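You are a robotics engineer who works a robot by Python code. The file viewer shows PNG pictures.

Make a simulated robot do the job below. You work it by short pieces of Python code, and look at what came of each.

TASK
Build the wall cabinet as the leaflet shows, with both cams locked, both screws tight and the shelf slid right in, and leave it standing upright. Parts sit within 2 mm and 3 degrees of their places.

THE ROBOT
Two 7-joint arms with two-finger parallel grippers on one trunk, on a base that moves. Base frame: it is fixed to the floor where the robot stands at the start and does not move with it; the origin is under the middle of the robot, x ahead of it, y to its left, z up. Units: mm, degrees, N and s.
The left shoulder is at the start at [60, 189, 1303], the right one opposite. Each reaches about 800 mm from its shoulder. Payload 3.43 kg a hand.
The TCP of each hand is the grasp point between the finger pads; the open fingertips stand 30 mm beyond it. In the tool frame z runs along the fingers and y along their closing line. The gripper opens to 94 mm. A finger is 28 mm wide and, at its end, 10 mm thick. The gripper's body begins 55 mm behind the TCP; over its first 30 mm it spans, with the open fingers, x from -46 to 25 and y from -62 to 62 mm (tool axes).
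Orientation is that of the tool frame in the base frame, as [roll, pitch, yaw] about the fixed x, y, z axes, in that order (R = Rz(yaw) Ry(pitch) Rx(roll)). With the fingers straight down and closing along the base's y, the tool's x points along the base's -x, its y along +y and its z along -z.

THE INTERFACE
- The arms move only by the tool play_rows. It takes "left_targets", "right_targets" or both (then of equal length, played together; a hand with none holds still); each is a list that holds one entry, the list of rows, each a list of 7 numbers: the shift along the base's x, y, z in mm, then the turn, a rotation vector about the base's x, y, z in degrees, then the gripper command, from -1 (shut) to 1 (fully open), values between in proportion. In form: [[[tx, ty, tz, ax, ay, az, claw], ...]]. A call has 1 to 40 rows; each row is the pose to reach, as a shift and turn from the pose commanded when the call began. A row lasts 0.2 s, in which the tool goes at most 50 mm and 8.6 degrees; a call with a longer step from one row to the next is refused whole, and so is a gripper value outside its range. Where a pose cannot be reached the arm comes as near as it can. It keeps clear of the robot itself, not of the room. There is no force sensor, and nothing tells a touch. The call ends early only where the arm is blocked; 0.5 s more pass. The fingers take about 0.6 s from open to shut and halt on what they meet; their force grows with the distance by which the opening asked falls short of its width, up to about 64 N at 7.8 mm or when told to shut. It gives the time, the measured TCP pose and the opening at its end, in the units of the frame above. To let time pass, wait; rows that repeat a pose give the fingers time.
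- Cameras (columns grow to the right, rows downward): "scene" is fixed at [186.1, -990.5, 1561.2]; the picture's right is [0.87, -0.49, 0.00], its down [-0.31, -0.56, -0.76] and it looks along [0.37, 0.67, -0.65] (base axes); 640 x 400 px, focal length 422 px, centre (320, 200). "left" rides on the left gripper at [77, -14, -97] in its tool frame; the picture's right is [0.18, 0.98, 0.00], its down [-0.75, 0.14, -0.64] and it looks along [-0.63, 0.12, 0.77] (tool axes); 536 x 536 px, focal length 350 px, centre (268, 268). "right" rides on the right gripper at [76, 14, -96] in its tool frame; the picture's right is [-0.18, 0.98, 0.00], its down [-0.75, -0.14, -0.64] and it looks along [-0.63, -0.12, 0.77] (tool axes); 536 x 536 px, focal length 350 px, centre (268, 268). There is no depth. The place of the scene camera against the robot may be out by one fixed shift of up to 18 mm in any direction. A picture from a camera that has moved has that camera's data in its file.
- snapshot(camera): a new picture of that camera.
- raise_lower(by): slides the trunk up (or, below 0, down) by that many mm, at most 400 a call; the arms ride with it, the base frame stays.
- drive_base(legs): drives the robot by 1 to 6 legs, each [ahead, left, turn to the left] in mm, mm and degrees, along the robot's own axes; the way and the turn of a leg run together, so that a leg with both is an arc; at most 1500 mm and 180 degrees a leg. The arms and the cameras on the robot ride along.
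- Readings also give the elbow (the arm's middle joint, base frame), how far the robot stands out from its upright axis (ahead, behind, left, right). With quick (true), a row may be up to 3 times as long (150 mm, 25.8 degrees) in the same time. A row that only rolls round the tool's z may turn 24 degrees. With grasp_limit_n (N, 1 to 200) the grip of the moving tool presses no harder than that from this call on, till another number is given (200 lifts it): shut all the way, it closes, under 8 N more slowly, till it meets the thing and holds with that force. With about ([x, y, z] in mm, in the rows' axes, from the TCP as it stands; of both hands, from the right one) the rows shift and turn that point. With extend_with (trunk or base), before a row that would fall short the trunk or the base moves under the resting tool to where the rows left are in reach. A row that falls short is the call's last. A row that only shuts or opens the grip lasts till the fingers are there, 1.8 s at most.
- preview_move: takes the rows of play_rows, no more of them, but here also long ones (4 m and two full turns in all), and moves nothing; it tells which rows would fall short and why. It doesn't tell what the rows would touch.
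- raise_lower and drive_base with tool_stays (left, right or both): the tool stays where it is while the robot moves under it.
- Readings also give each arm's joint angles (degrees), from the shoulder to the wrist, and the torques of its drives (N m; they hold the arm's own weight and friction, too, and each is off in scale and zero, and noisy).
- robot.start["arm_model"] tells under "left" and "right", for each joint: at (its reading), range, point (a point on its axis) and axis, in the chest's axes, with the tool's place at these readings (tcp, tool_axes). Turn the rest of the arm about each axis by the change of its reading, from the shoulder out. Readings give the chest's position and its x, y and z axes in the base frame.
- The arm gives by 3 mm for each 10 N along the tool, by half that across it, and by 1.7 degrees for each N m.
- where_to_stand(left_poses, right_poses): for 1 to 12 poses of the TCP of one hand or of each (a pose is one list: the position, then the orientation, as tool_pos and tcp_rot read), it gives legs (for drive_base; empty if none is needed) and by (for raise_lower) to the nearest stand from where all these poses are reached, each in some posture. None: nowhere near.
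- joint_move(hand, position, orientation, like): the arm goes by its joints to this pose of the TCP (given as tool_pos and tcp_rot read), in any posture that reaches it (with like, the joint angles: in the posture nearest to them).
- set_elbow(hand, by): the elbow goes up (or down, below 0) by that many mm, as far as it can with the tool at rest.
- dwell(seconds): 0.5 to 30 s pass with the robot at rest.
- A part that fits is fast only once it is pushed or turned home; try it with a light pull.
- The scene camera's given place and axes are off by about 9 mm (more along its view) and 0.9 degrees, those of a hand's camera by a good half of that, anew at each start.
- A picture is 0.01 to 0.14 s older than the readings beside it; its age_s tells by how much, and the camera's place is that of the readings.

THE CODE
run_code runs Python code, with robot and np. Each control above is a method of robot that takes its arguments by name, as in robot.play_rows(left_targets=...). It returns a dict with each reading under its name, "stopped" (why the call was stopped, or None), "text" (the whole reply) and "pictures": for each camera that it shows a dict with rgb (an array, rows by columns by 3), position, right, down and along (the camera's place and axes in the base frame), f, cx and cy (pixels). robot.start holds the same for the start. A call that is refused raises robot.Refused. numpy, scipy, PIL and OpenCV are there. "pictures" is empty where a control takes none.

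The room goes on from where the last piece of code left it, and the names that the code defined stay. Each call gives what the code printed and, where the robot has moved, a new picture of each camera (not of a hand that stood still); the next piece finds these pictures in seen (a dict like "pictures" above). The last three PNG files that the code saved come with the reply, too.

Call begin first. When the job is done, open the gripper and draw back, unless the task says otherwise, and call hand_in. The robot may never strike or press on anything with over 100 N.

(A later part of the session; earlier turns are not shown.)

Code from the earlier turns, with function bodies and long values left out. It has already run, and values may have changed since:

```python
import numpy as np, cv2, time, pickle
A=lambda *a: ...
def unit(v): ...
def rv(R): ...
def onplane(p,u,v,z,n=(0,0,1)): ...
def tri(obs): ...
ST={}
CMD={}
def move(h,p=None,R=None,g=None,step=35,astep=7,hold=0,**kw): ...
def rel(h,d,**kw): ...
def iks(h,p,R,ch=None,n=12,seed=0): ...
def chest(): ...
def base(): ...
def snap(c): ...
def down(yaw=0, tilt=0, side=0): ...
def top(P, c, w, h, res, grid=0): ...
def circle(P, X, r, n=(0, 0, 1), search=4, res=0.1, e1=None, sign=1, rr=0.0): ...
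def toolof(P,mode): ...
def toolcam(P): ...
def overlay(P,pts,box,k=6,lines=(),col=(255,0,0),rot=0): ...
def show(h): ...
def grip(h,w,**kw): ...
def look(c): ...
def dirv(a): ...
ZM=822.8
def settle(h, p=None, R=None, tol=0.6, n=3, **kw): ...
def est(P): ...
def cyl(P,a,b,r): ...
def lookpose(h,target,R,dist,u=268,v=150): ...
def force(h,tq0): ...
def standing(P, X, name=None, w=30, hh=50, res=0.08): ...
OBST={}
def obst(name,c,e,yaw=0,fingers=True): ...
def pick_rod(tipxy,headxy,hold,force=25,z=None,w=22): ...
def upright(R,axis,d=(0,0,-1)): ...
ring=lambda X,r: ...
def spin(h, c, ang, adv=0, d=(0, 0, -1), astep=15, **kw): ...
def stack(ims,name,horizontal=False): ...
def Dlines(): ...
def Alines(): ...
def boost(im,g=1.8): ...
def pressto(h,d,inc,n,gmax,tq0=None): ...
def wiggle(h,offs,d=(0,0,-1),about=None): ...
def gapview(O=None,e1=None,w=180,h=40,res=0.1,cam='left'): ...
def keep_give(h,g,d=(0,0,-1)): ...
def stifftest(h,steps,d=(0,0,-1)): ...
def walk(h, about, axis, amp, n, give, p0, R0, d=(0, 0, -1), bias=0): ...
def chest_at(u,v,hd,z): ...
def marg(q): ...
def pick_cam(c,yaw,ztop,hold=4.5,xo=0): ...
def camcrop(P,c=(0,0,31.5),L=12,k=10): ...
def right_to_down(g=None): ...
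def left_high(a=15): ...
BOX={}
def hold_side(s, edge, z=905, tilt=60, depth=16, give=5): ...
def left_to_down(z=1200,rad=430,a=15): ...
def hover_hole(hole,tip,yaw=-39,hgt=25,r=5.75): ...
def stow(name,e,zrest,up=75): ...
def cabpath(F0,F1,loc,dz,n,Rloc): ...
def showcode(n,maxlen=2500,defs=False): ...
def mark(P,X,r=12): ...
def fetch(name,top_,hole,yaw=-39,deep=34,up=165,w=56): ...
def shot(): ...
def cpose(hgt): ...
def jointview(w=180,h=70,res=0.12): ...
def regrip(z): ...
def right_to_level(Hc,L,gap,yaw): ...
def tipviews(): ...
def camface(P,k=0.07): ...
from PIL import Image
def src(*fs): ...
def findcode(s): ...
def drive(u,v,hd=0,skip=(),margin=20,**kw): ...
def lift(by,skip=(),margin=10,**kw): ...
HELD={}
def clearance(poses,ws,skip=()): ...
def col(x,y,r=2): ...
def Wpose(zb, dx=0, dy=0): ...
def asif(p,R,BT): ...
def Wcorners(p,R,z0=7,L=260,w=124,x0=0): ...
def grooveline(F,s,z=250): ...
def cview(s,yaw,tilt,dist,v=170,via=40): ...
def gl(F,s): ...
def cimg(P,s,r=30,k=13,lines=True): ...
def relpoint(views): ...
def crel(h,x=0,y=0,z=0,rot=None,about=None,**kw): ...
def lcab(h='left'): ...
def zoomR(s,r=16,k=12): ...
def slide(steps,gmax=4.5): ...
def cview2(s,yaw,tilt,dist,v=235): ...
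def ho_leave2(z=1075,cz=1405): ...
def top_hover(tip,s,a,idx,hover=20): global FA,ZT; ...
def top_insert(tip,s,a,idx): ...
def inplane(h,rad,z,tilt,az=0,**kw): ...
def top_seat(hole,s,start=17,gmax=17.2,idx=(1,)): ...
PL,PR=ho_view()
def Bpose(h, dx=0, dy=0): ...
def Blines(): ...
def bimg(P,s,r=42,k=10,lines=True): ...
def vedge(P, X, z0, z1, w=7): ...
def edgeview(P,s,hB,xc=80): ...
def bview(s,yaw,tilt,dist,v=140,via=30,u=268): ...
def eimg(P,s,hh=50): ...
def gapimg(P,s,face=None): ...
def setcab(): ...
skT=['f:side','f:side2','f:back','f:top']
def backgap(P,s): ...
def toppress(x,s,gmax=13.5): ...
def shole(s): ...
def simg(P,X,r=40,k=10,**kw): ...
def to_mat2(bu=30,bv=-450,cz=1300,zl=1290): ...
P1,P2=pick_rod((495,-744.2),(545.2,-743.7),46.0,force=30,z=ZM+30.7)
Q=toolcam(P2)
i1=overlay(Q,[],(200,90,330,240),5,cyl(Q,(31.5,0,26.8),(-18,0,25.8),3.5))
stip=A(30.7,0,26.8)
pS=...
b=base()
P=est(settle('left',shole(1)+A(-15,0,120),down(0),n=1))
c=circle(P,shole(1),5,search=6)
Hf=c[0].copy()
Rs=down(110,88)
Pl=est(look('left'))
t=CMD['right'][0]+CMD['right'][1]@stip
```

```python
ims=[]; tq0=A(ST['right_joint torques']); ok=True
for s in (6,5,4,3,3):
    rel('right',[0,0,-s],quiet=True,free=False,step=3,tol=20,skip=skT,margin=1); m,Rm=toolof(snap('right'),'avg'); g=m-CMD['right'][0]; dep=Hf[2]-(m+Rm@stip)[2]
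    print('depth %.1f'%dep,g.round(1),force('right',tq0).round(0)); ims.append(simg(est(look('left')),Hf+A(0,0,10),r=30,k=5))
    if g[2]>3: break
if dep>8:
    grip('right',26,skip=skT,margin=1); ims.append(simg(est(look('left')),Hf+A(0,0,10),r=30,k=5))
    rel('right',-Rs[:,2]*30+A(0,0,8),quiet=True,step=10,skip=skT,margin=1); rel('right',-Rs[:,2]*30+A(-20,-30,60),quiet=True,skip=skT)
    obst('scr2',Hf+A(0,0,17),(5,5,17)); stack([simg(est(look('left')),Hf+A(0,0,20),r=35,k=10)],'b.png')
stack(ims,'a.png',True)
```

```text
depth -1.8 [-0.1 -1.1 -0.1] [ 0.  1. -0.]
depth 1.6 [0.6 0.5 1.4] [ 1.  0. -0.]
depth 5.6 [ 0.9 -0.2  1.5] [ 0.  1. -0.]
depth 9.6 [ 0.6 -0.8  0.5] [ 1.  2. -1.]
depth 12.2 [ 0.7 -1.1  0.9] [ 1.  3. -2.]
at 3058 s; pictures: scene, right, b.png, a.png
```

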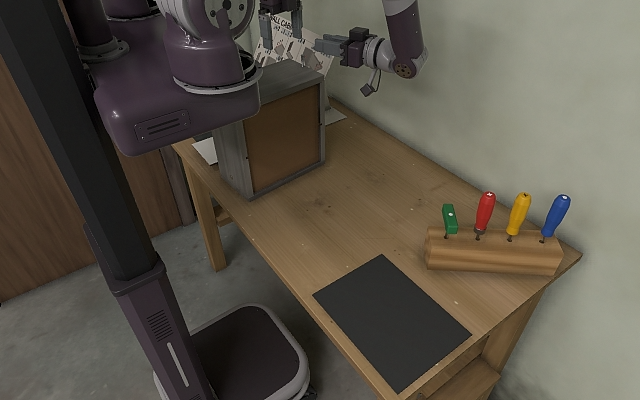

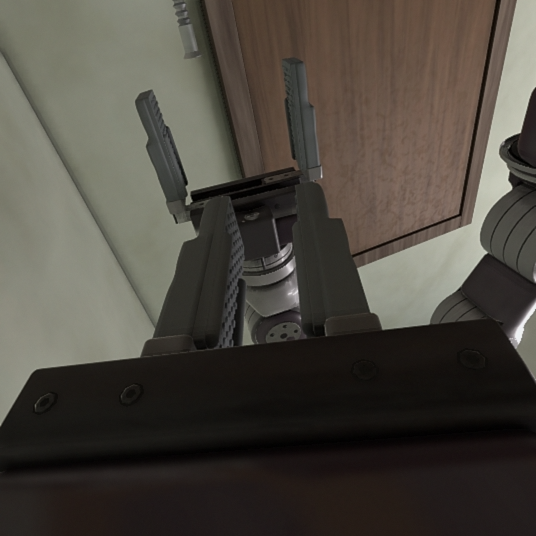

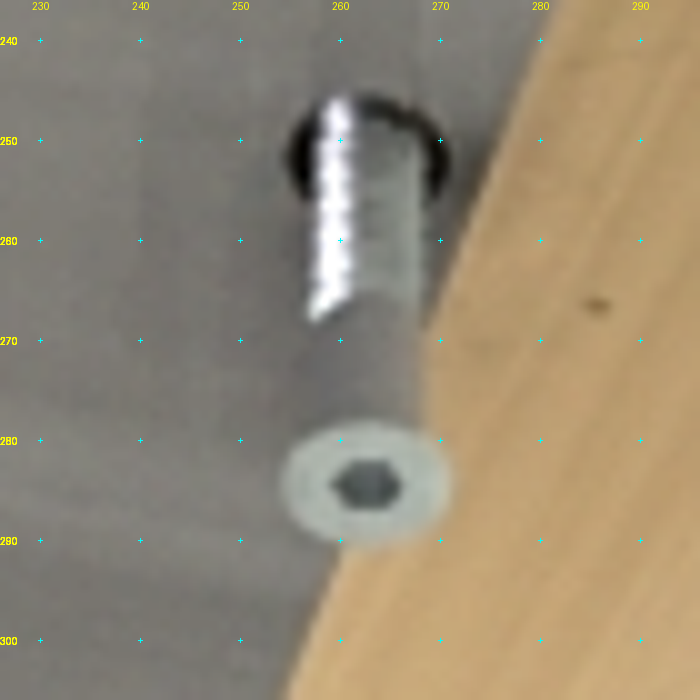

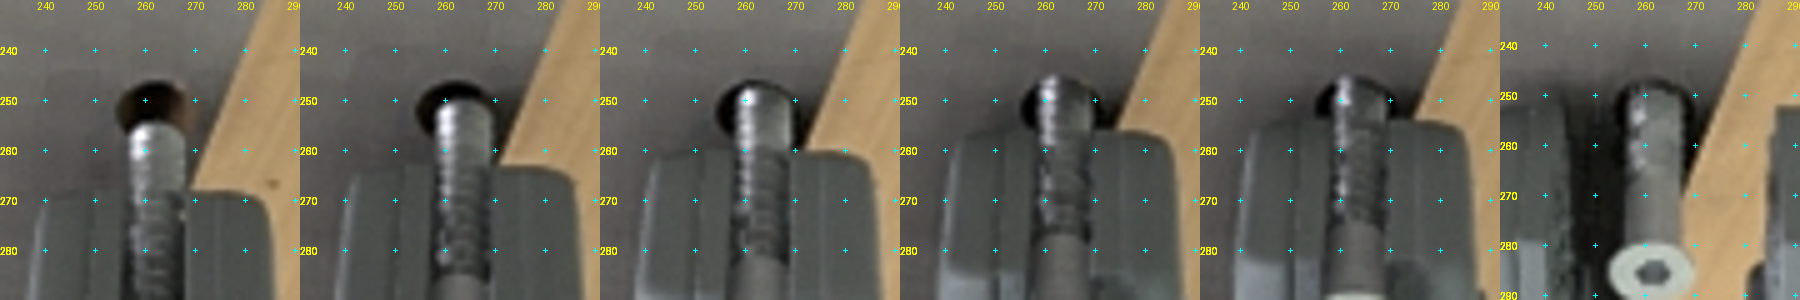

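```python
move('left',CMD['left'][0]+A(0,0,100),quiet=True); move('left',A(680,-70,1285),down(0),quiet=True)
b=base(); move('right',A(b[0]+470,b[1]-130,1220),down(60,88),quiet=True)
inplane('right',500,1210,88,az=0); inplane('right',400,1190,0,az=0)
drive(170,-470,0); lift(1330-chest()[0][2]); grip('right',56)
GT=A(673.3,-631.2,954)
Pa=est(settle('right',GT+A(0,0,95)+dirv(-39)*10,down(-39),n=1)); show('right')
Pb=est(settle('right',GT+A(0,0,75)+dirv(51)*20,down(51),n=1)); show('right')
print(mark(Pa,GT,10),mark(Pb,GT,10))
stack([Image.fromarray(top(P,GT,110,110,0.13,10)) for P in (Pa,Pb)],'red.png',horizontal=True)
stack([boost(standing(Pa,A(674.5,-632,889),w=50,hh=80,res=0.08))],'a.png')
```

```text
right t=3067.1 p [ 798.1 -427.9 1210.5] rpy [-170.6   87.7 -170.4] w 25.7 | m-c [-0.5  0.6  0.1] [-0.1  0.1  0. ] q [  0  60  16 112   0 -96   0]
right t=3070.7 p [ 700.8 -432.7 1188.7] rpy [ 179.7    0.  -179.8] w 25.7 | m-c [ 0.3 -0.7 -0.4] [0.1 0.  0. ] q [  0  45  -4 111   0  28  -1]
base [ 168.33 -465.68   -0.1 ] None stands out [509.0, 239.0, 256.0, 264.0]
chest [ 171.15 -466.53 1331.7 ] None
right t=3077.1 p [ 680.  -637.1 1047.5] rpy [-180.    -0.2  141. ] w 55.6 | m-c [-0.3  0.1 -0.5] [ 0.  0. -0.] q [-2 59 -3 94  0 30 41]
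right t=3080.1 p [ 687.1 -615.8 1028.8] rpy [ 180.    -0.1 -128.8] w 55.6 | m-c [ 0.4 -0.1 -0.1] [-0.   0.   0.1] q [ -5  62  -1  90   0  29 -46]
[ 674.35 -632.75] [ 674.76 -633.17]
at 3080 s; pictures: scene, right, left, red.png, a.png
```

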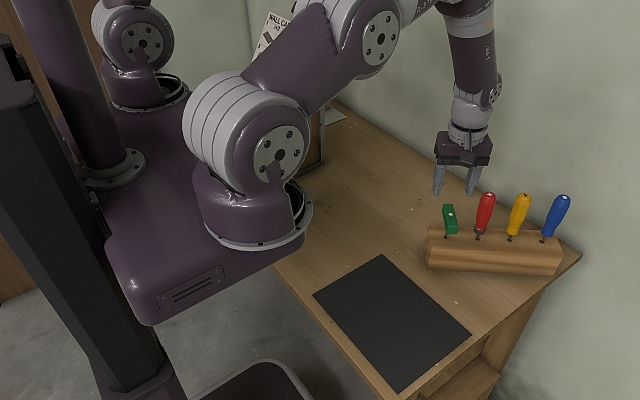

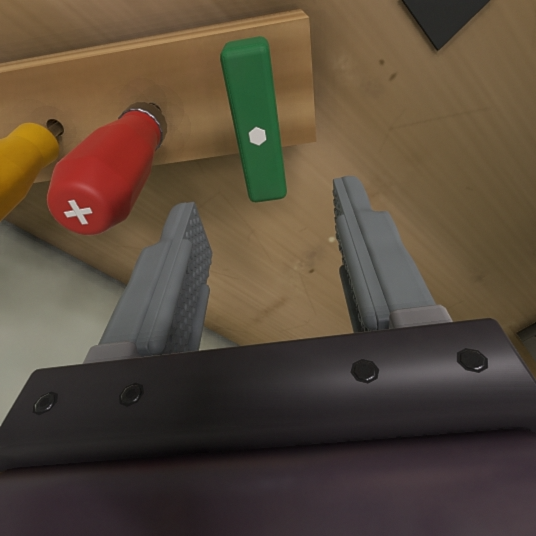

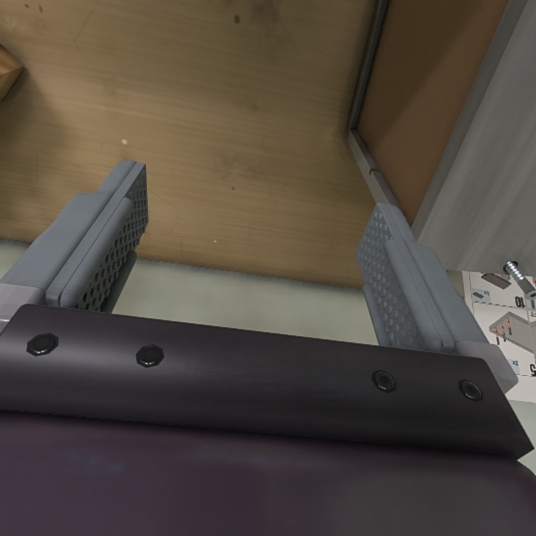

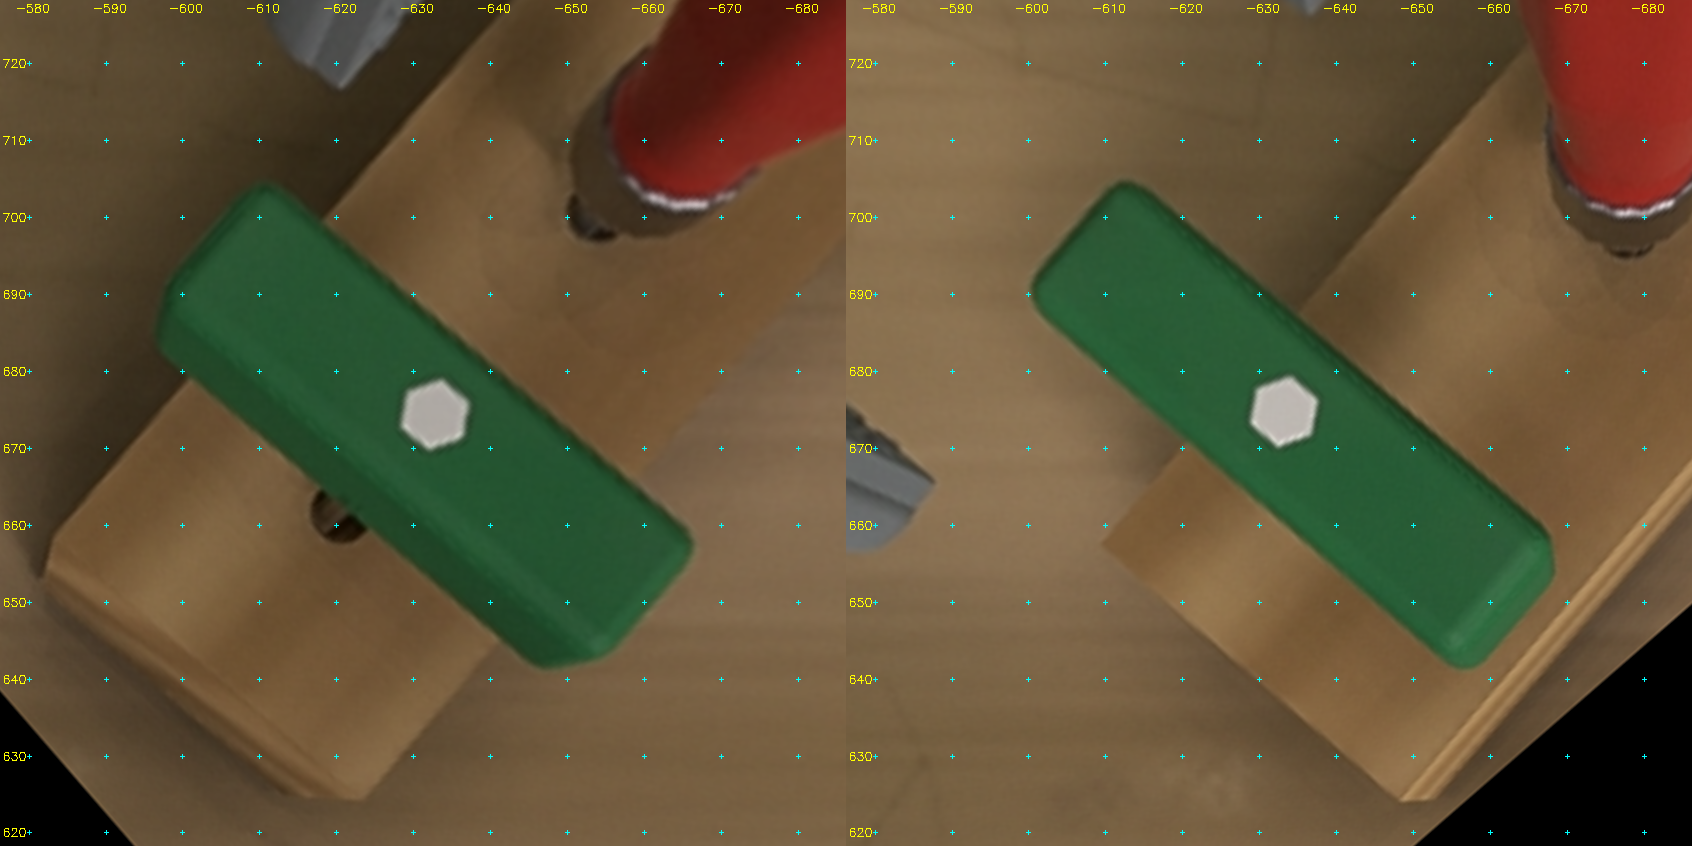

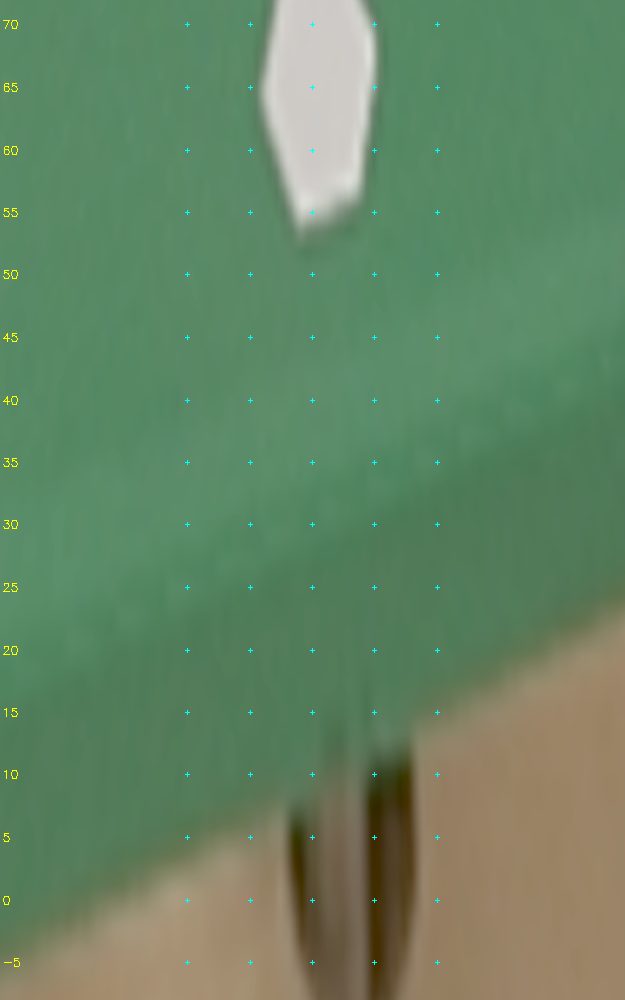

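```python
GT=A(674.6,-633.0,954); yG=49.0; skG=['f:green','green','f:red','f:block']
hG=circle(Pa,A(676.5,-635,889),5.75,search=5); print(hG)
grip('right',40)
settle('right',GT+A(0,0,45),down(yG),step=10,skip=skG); Pg0=est(settle('right',GT+A(0,0,11),down(yG),step=6,skip=skG,margin=0))
print('width',grip('right',0,grasp_limit_n=200,skip=skG,margin=0)); BOX['green']=OBST.pop('green'); Pg1=est(look('right')); show('right')
GREST=(CMD['right'][0].copy(),CMD['right'][1].copy())
rel('right',[0,0,60],quiet=True,free=False,step=8,skip=skG); rel('right',[0,0,70],quiet=True,step=15,skip=skG); Pg2=est(look('right')); show('right')
stack([overlay(toolcam(P),[],(190,20,340,300),4,[[A(0,0,z) for z in (30,145)],[A(x,y,9.5) for x,y in ((38,10),(38,-10),(-38,-10),(-38,10),(38,10))]]) for P in (Pg0,Pg1,Pg2)],'a.png',True)
```

```text
(array([ 673.8, -636. ,  889. ]), 0.3992888629436493, 5.75)
width 20.8
right t=3086.4 p [ 674.5 -633.3  964.6] rpy [ 179.8   -0.1 -131.1] w 20.8 | m-c [-0.3 -0.4 -0.3] [ 0.   0.1 -0. ] q [ -3  69   2  86   0  23 -47]
right t=3090.1 p [ 673.2 -633.5 1093.1] rpy [ 179.8   -0.1 -131.1] w 20.8 | m-c [-0.6 -0.2 -0.7] [ 0.  0. -0.] q [ -3  50   0  96   0  33 -46]
at 3090 s; pictures: scene, right, a.png
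```

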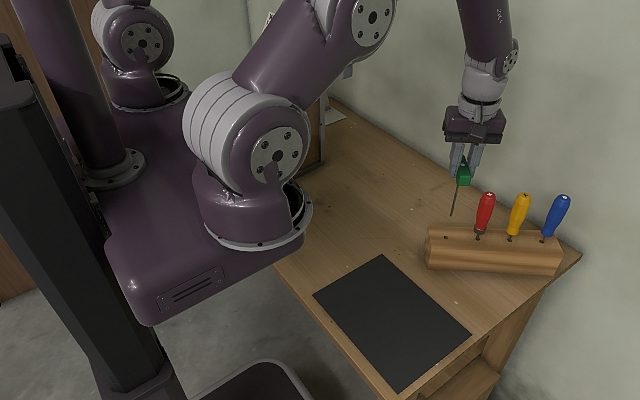

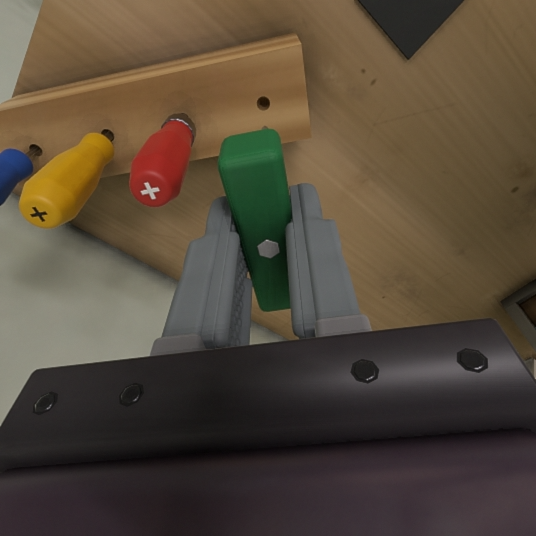

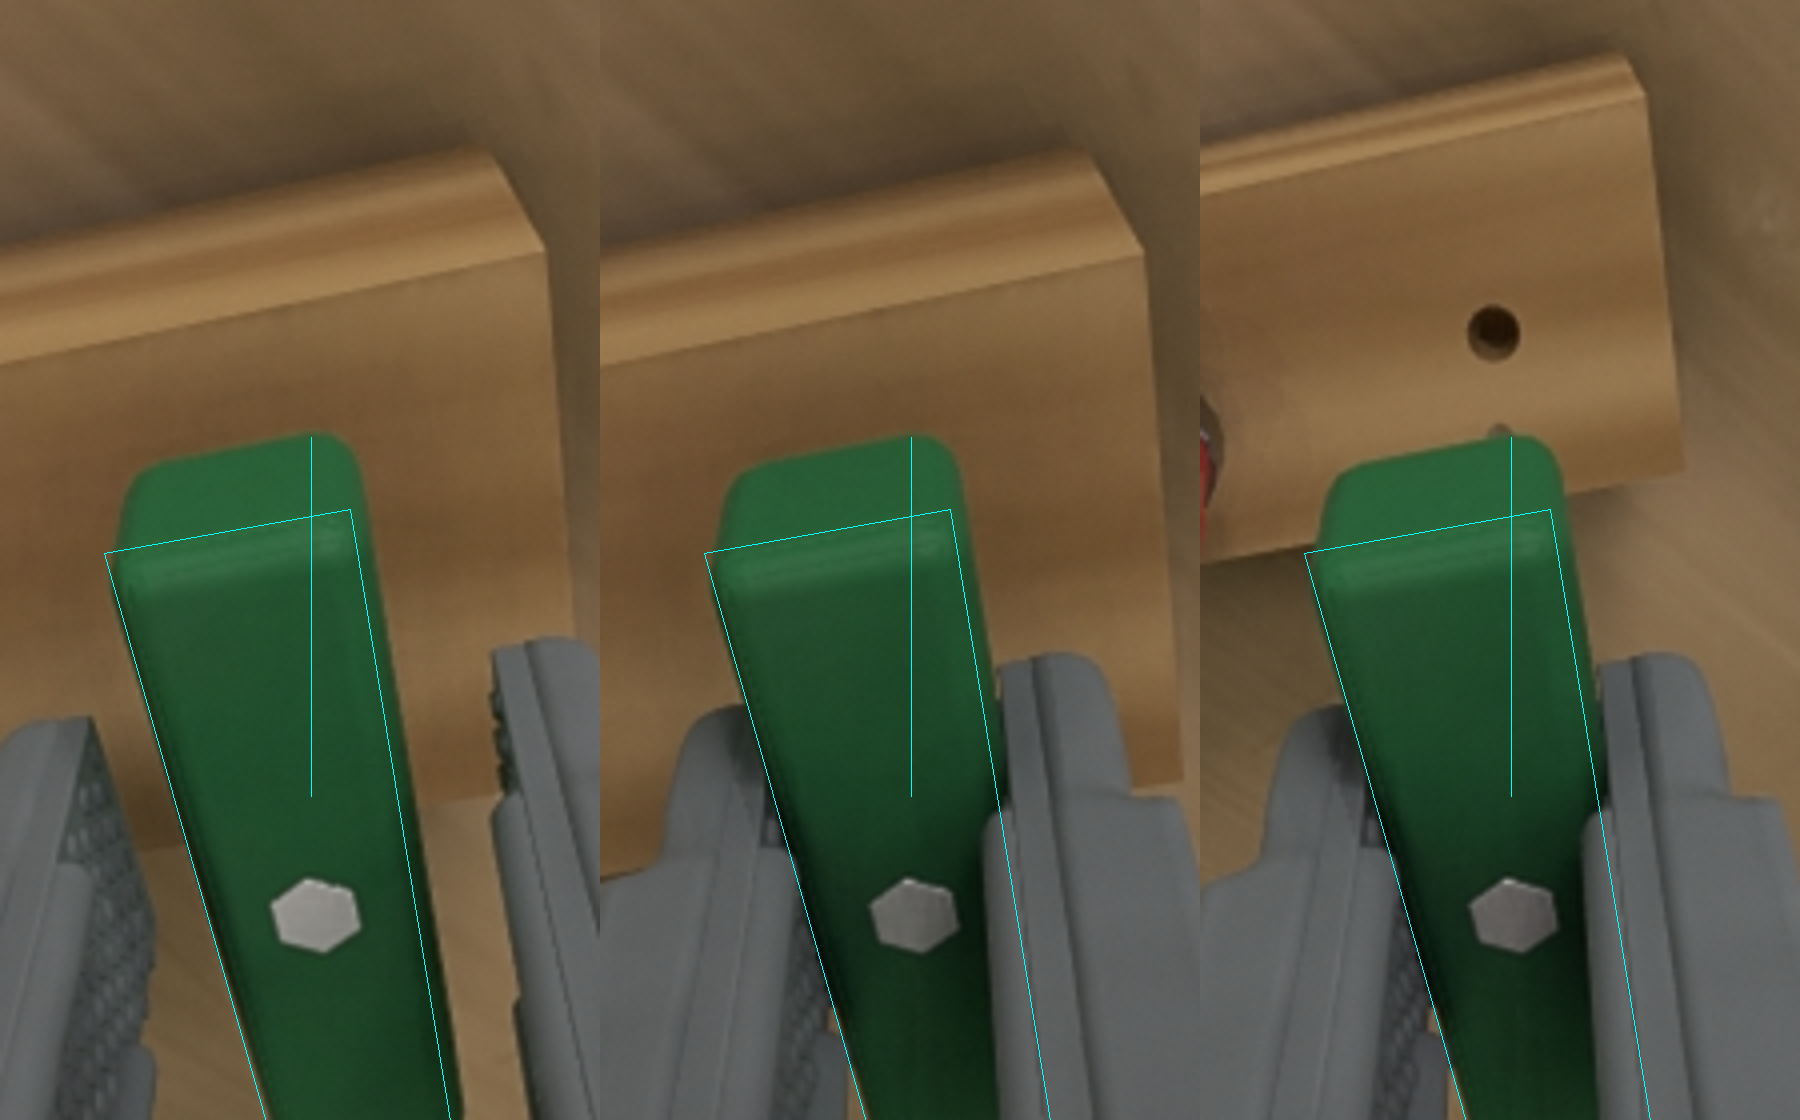

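```python
hG=circle(Pg2,A(675,-635,889),5.75,search=5); print(hG); HGRN=hG[0].copy()
HELD['right']=(A(0,0,85),A(3,3,58))
rel('right',[0,0,100],quiet=True); move('right',A(560,-560,1200),down(0),quiet=True)
lift(1400-chest()[0][2]); drive(-20,-400,0)
pr=A(400,-480,1250); settle('right',pr,down(0)); X=pr-A(0,0,135)
R=down(-90,32); p=lookpose('left',X,R,215,v=200); print(p)
move('left',p+A(0,50,30),down(-60,15),quiet=True); settle('left',p,R,n=1); show('left')
ims=[]; PT=[]
for y in (0,90,-90):
    move('right',pr,down(y),quiet=True,astep=8); P=est(look('left')); PT.append((y,P,est(look('right'))['est'])); ims.append(boost(standing(P,pr-A(0,0,145),w=24,hh=36,res=0.045)))
stack(ims,'a.png',True)
```

```text
(array([ 674.8, -636.8,  889. ]), 0.5451799631118774, 5.75)
chest [ 169.85 -466.47 1398.1 ] None
base [ -22.39 -404.64    0.  ] None stands out [488.0, 262.0, 258.0, 269.0]
[ 392.3  -413.43 1175.47]
left t=3102.1 p [ 394.7 -413.7 1175.6] rpy [-179.7   32.1   90.6] w 93.8 | m-c [ 0.9 -0.1  0.1] [-0.   0.1  0.2] q [ -14   14   58   79   60   36 -127]
CLEARANCE row 19 1.1 left body - right camera
Traceback (most recent call last):
  File "code318", line 10, in <module>
    move('right',pr,down(y),quiet=True,astep=8); P=est(look('left')); PT.append((y,P,est(look('right'))['est'])); ims.append(boost(standing(P,pr-A(0,0,145),w=24,hh=36,res=0.045)))
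    ~~~~^^^^^^^^^^^^^^^^^^^^^^^^^^^^^^^^^^^^^^^
Stop: clearance
at 3105 s; pictures: scene, right, left
```

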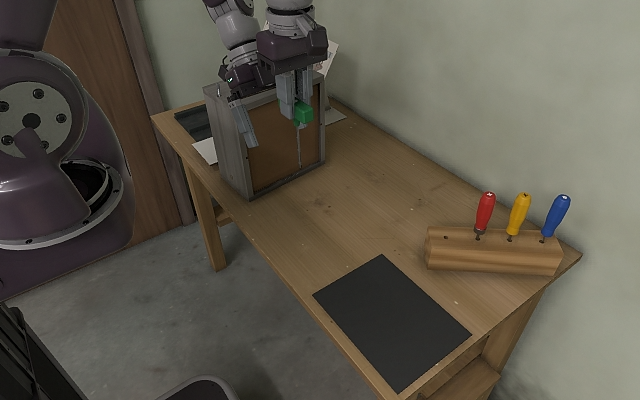

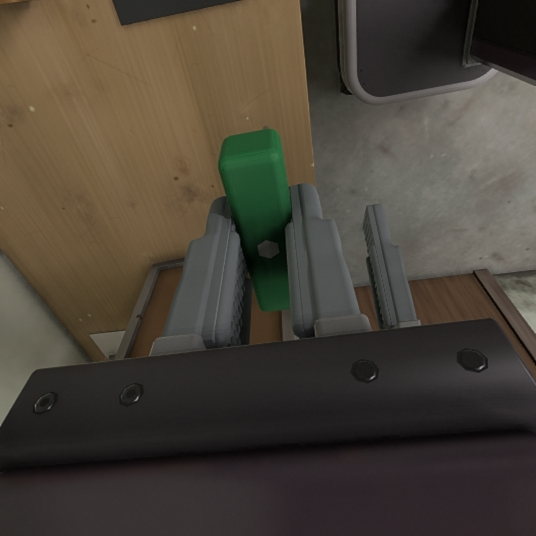

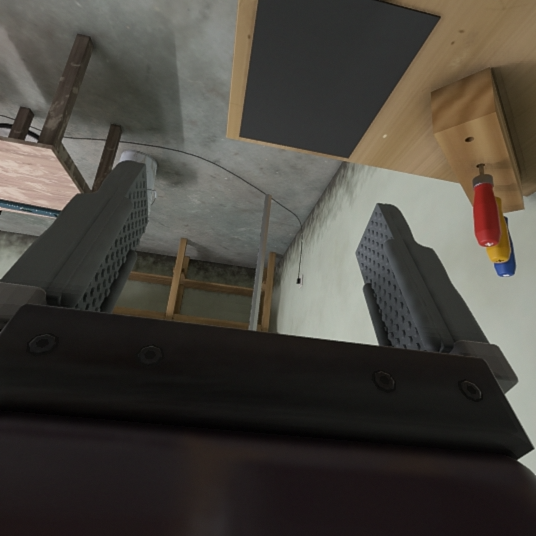

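```python
for y in (150,):
    move('right',pr,down(y),quiet=True,astep=8); P=est(look('left')); PT.append((y,P,est(look('right'))['est'])); ims.append(boost(standing(P,pr-A(0,0,145),w=24,hh=36,res=0.045)))
show('right')
for y,P,(p,R) in PT: print(y,(p+R@A(0,0,140)).round(2))
stack(ims,'a.png',True)
```

```text
right t=3107.2 p [ 399.4 -479.6 1249.7] rpy [179.9   0.1 -29.9] w 20.7 | m-c [-0.2  0.1 -0.1] [-0.  0.  0.] q [ -17   27    6  111    0   36 -133]
0 [ 399.22 -480.23 1110.62]
90 [ 401.02 -480.67 1111.6 ]
150 [ 400.06 -480.21 1110.88]
at 3107 s; pictures: scene, right, a.png
```

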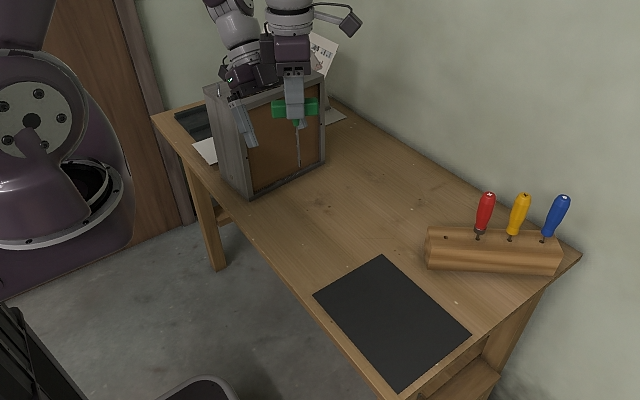

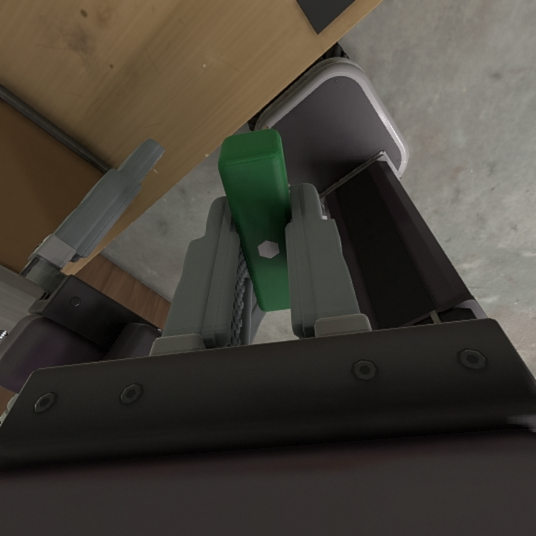

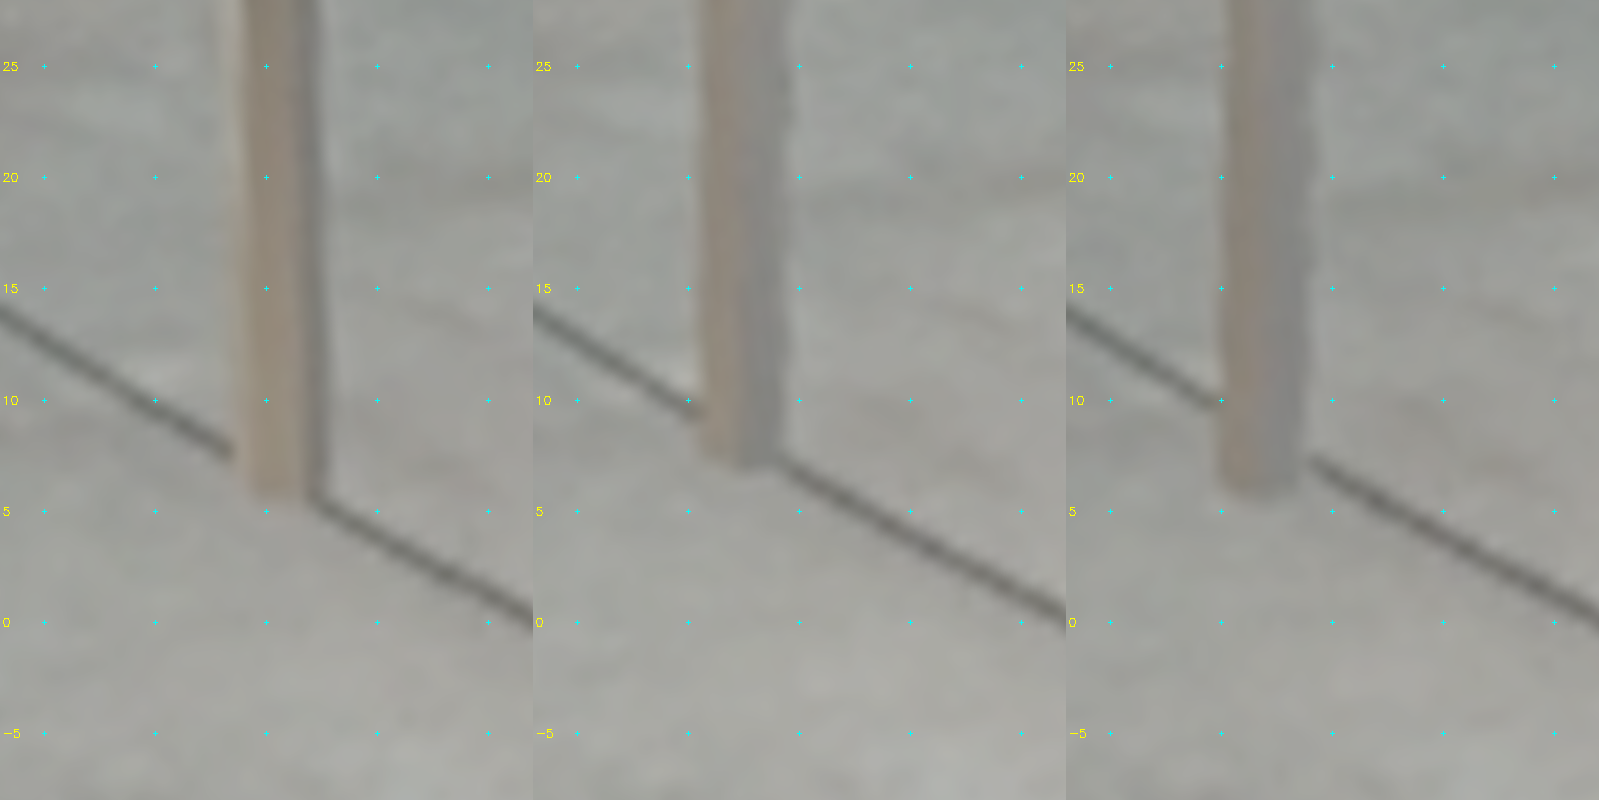

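```python
ktip=A(1.5,-1.7,138.7); kax=unit(ktip-A(0,0,19.5)); HELD['right']=(A(0,0,85),A(3,3,54))
move('right',pr,down(60),quiet=True,astep=8)
move('left',A(385,-340,1230),down(-60,15),quiet=True); inplane('left',380,1230,0); 
move('right',A(400,-560,1300),down(30),quiet=True)
drive(-60,-400,0); drive(-60,-90,0); inplane('left',420,1220,50); drive(-10,-90,0)
Hn=shole(-1); X=Hn+A(0,0,25); R=down(-85,52); p=lookpose('left',X,R,235,v=190); print(p)
move('left',A(420,80,1220),down(-45,52),quiet=True); settle('left',p,R,n=1); show('left')
def kR(yaw): return upright(down(yaw),kax)
b=base(); az=np.degrees(np.arctan2(Hn[1]-(b[1]-189),Hn[0]-(b[0]+60))); y0=az+145; print(az,y0)
move('right',Hn+A(-30,-90,190),down(90),quiet=True); move('right',Hn+A(0,0,31+25)-kR(y0)@ktip,kR(y0),quiet=True)
PR=est(settle('right',Hn+A(0,0,31+12)-kR(y0)@ktip,kR(y0),step=8)); PL=est(look('left')); show('right')
stack([simg(PR,Hn+A(0,0,31),r=25,k=14),simg(PL,Hn+A(0,0,33),r=25,k=14)],'a.png',True)
```

```text
CLEARANCE row 0 4.7 left body - right body
Traceback (most recent call last):
  File "code320", line 2, in <module>
    move('right',pr,down(60),quiet=True,astep=8)
    ~~~~^^^^^^^^^^^^^^^^^^^^^^^^^^^^^^^^^^^^^^^^
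Stop: clearance
at 3107 s; pictures: none, as the robot has not moved
```

```python
move('left',CMD['left'][0]+A(-10,50,20),quiet=True)
move('right',pr+A(0,-50,20),down(150),quiet=True); move('right',A(400,-560,1300),down(90),quiet=True,astep=8); move('right',None,down(30),quiet=True,astep=8)
move('left',A(385,-320,1230),down(-60,15),quiet=True); inplane('left',380,1230,0); 
drive(-60,-400,0); drive(-60,-90,0); inplane('left',420,1220,50); drive(-10,-90,0)
Hn=shole(-1); X=Hn+A(0,0,25); R=down(-85,52); p=lookpose('left',X,R,235,v=190); print(p)
move('left',A(420,80,1220),down(-45,52),quiet=True); settle('left',p,R,n=1); show('left')
def kR(yaw): return upright(down(yaw),kax)
b=base(); az=np.degrees(np.arctan2(Hn[1]-(b[1]-189),Hn[0]-(b[0]+60))); y0=az+145; print(az,y0)
move('right',Hn+A(-30,-90,200),down(90),quiet=True); move('right',Hn+A(0,0,31+25)-kR(y0)@ktip,kR(y0),quiet=True)
PR=est(settle('right',Hn+A(0,0,31+12)-kR(y0)@ktip,kR(y0),step=8)); PL=est(look('left')); show('right')
stack([simg(PR,Hn+A(0,0,31),r=25,k=14),simg(PL,Hn+A(0,0,33),r=25,k=14)],'a.png',True)
```

```text
left t=3117.7 p [ 416.5 -213.9 1230.2] rpy [-179.6   -0.3  179.9] w 93.8 | m-c [-0.4  0.5  0.1] [-0.1  0.1 -0. ] q [ 0 19 27 98  1 36 -1]
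base [ -57.07 -399.91   -0.2 ] None stands out [481.0, 259.0, 255.0, 265.0]
base [-63.14 -92.71   0.  ] None stands out [484.0, 258.0, 257.0, 263.0]
left t=3124.0 p [ 418.4   94.8 1217.8] rpy [179.7  50.  179.9] w 93.8 | m-c [ 0.4 -0.4 -0.6] [ 0.1 -0.   0. ] q [ -1   4  57 106   1 -37   0]
base [ -3.6  -88.74   0.1 ] None stands out [514.0, 248.0, 255.0, 264.0]
[ 400.84  -10.66 1169.55]
left t=3129.9 p [ 400.   -10.  1170.4] rpy [-179.9   52.1   95.3] w 93.8 | m-c [-0.3  0.2  0.3] [-0.   0.   0.1] q [   8   30   42   95 -103  -54   16]
24.677825829052548 169.67782582905255
right t=3136.9 p [ 419.  -111.4 1283.4] rpy [179.    1.1 -10.3] w 20.7 | m-c [ 0.4 -0.1  0.4] [-0.1  0.2  0. ] q [ -24   29    3  104    0   46 -145]
at 3137 s; pictures: scene, right, left, a.png
```

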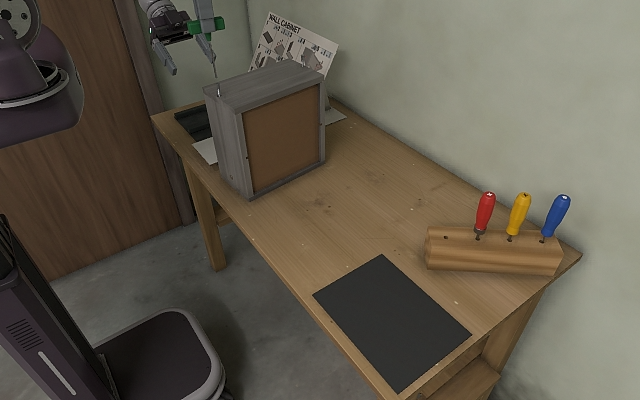

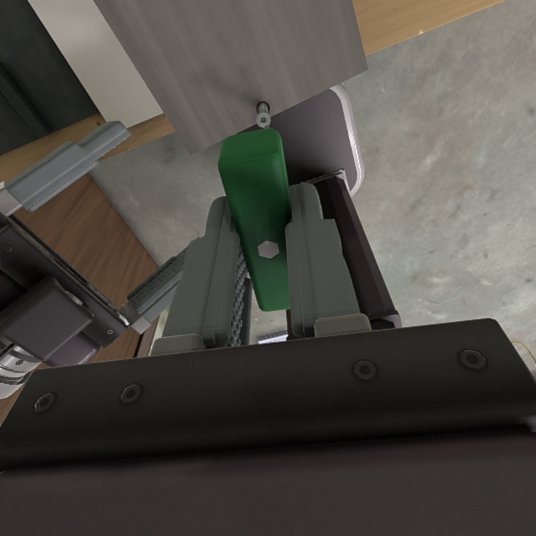

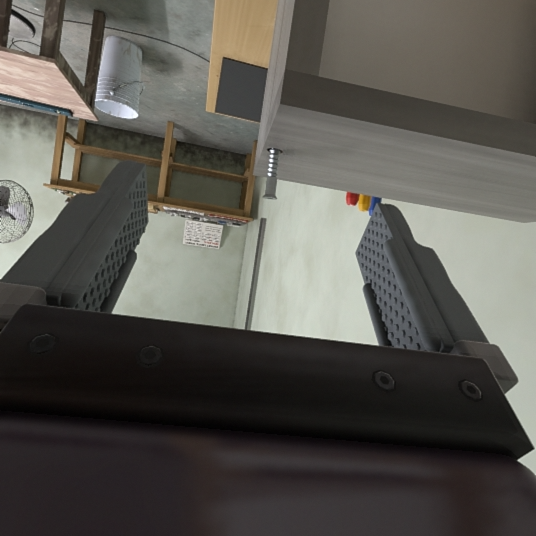

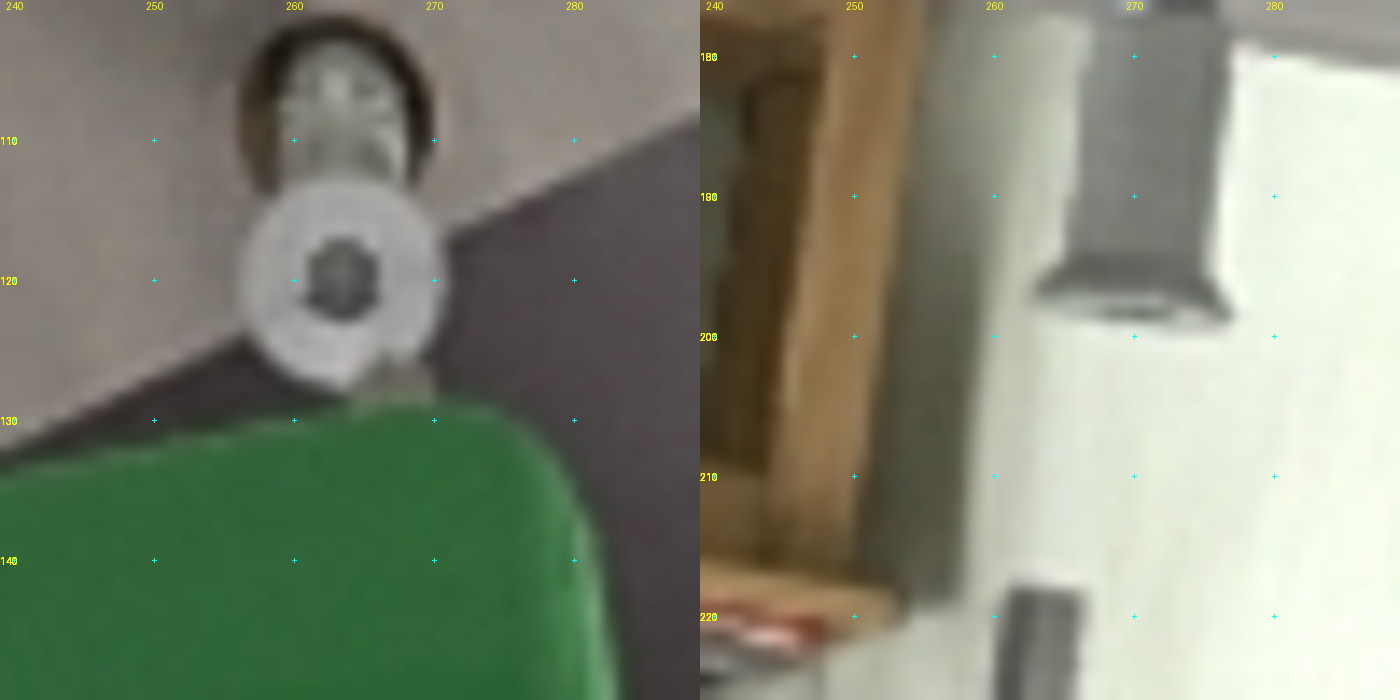

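```python
Xb,rb=tri([(PL,270,198.1),(PR,263.5,120.0)]); Xt,rt_=tri([(PL,263.8,218.0),(PR,267.0,128.2)]); print(Xb,rb,Xt,rt_,Xb-Xt)
p,R=PR['est']; print('tip in tool',R.T@(Xt-p), onplane(toolcam(PR),267,128.2,138.7))
rel('right',(Xb-Xt)*A(1,1,0),quiet=True,free=False,step=3); rel('right',A(0,0,(Xb-Xt)[2]+2.0),quiet=True,free=False,step=3,skip=['scr1'])
PL=est(look('left')); PR=est(look('right'))
stack([simg(PR,Xb,r=20,k=16),simg(PL,Xb,r=20,k=16)],'a.png',True)
```

```text
[ 421.2  -112.11 1130.86] [[-0.1, 0.0], [-0.1, -0.1]] [ 419.39 -113.85 1144.34] [[0.1, -0.0], [0.0, 0.1]] [  1.82   1.74 -13.48]
tip in tool [  2.53  -0.11 139.49] [  2.83  -0.08 138.7 ]
at 3139 s; pictures: scene, right, a.png
```

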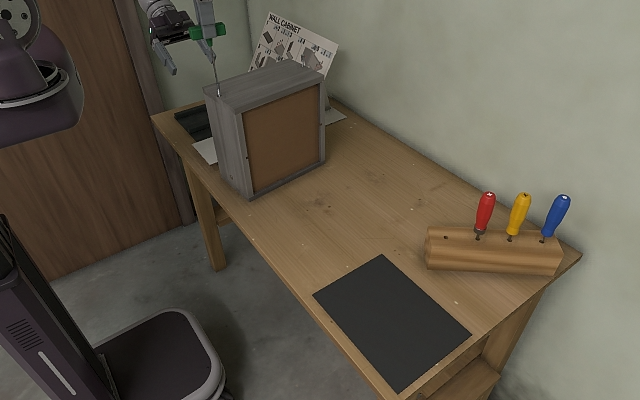

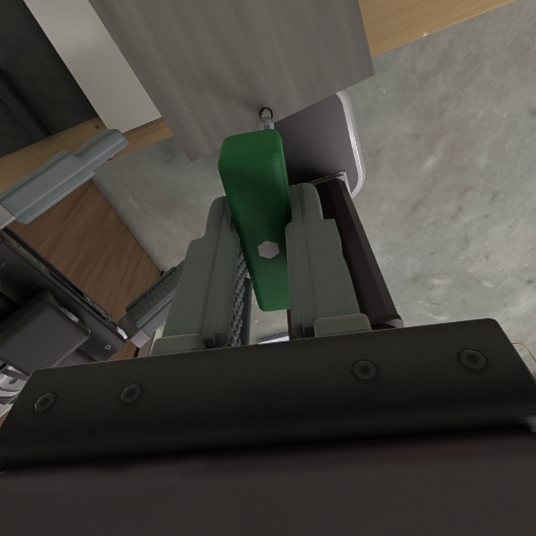

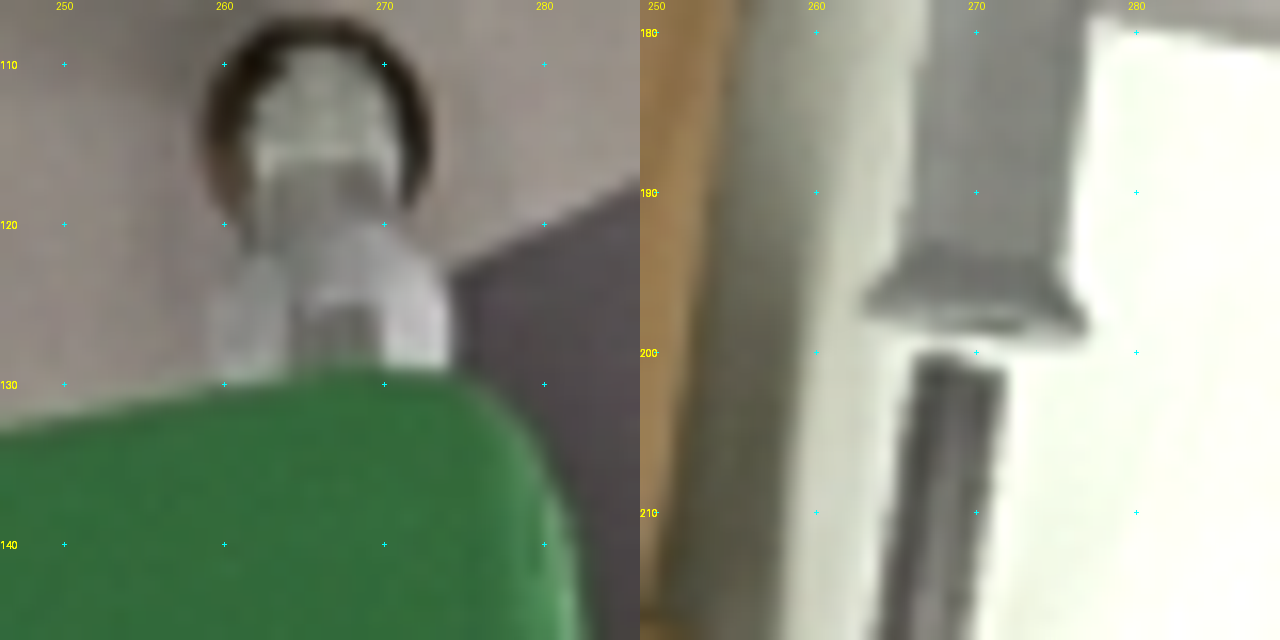

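```python
ktip=A(2.2,0,139.3); kax=unit(ktip-A(0,0,19.5)); OBST.pop('scr1'); skK=['held:top','held:side','held:side2']
def kview(X=None,r=20,k=9):
    PL=est(look('left')); return simg(PL,Xb if X is None else X,r=r,k=k)
ims=[]; tq0=A(ST['right_joint torques'])
for d in ((0.6,0,-1.5),(0,0,-2),(0,0,-2),(0,0,-2),(0,0,-2)):
    rel('right',d,quiet=True,free=False,step=2,tol=20,skip=skK); m,Rm=toolof(snap('right'),'avg'); g=m-CMD['right'][0]
    print('depth %.1f'%(Xb[2]-(m+Rm@ktip)[2]),g.round(1),force('right',tq0).round(0)); ims.append(kview())
    if g[2]>3.5: break
stack(ims,'a.png',True)
```

```text
depth 0.0 [ 0.5 -0.7  0.1] [ 1.  0. -0.]
depth 1.1 [ 0.5 -0.8  1. ] [ 1. -0. -3.]
depth 3.3 [ 0.2 -0.4  0.8] [ 1.  0. -1.]
depth 3.5 [ 0.2 -0.1  2.6] [ 1.  0. -8.]
depth 3.5 [ 0.6 -0.   4.6] [  2.   0. -13.]
at 3142 s; pictures: scene, right, a.png
```

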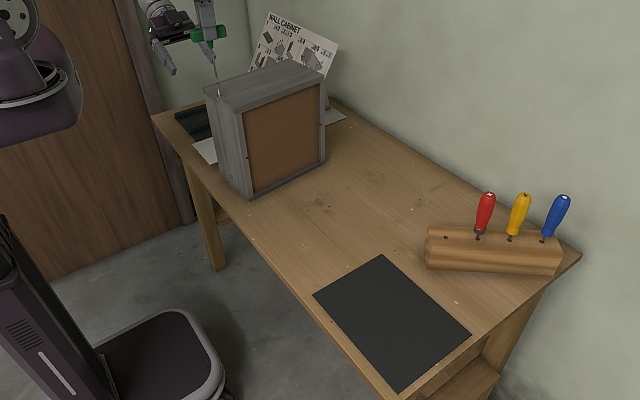

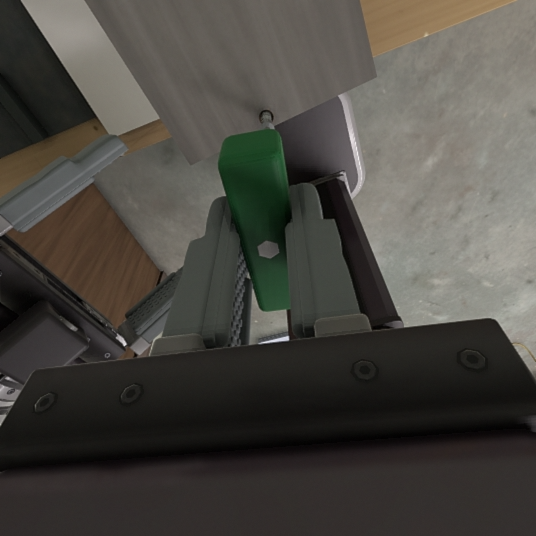

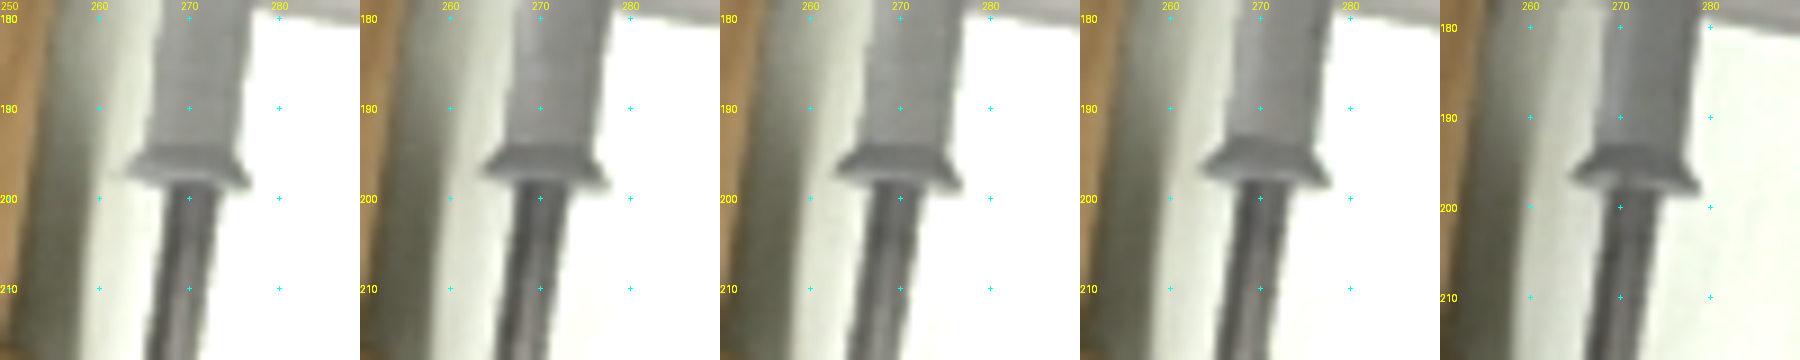

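```python
cc=CMD['right'][0]+CMD['right'][1]@ktip; Rk=upright(CMD['right'][1],kax); move('right',cc-Rk@ktip,Rk,quiet=True,free=False,tol=20,skip=skK)
def tipz(): m,Rm=toolof(snap('right'),'avg'); return (m+Rm@ktip)[2]
def kstroke(total,inc,tmax,pitch=3.0,verbose=True):
    log=[]; a=0; cc=CMD['right'][0]+CMD['right'][1]@ktip
    while a<total-1e-6:
        spin('right',cc,inc,adv=pitch*inc/360,astep=7.6,skip=skK); a+=inc; t=ST['right_joint torques'][6]; log.append(round(float(t),2))
        if t>tmax: break
    m,Rm=toolof(snap('right'),'avg'); t=m+Rm@ktip; c=CMD['right'][0]+CMD['right'][1]@ktip; lag=rv(Rm@CMD['right'][1].T)[2]
    if verbose: print('turned',a,'t7',log,'tip z %.1f'%t[2],'give',(t-c).round(1),'lag %.1f'%lag,'q7',ST['right_joint angles'][6],'w',ST['right_grip_width'])
    return a,log,lag
print(tipz()); ims=[kview(Xb-A(0,0,12),35,6)]
a,log,lag=kstroke(300,30,0.8); ims.append(kview(Xb-A(0,0,12),35,6))
stack(ims,'a.png',True)
```

```text
1126.8465683955542
turned 300 t7 [0.11, 0.1, 0.11, 0.15, 0.14, 0.13, 0.13, 0.14, 0.21, 0.15] tip z 1124.6 give [-1.8  0.4  4.3] lag 0.4 q7 153.9 w 20.7
at 3155 s; pictures: scene, right, a.png
```

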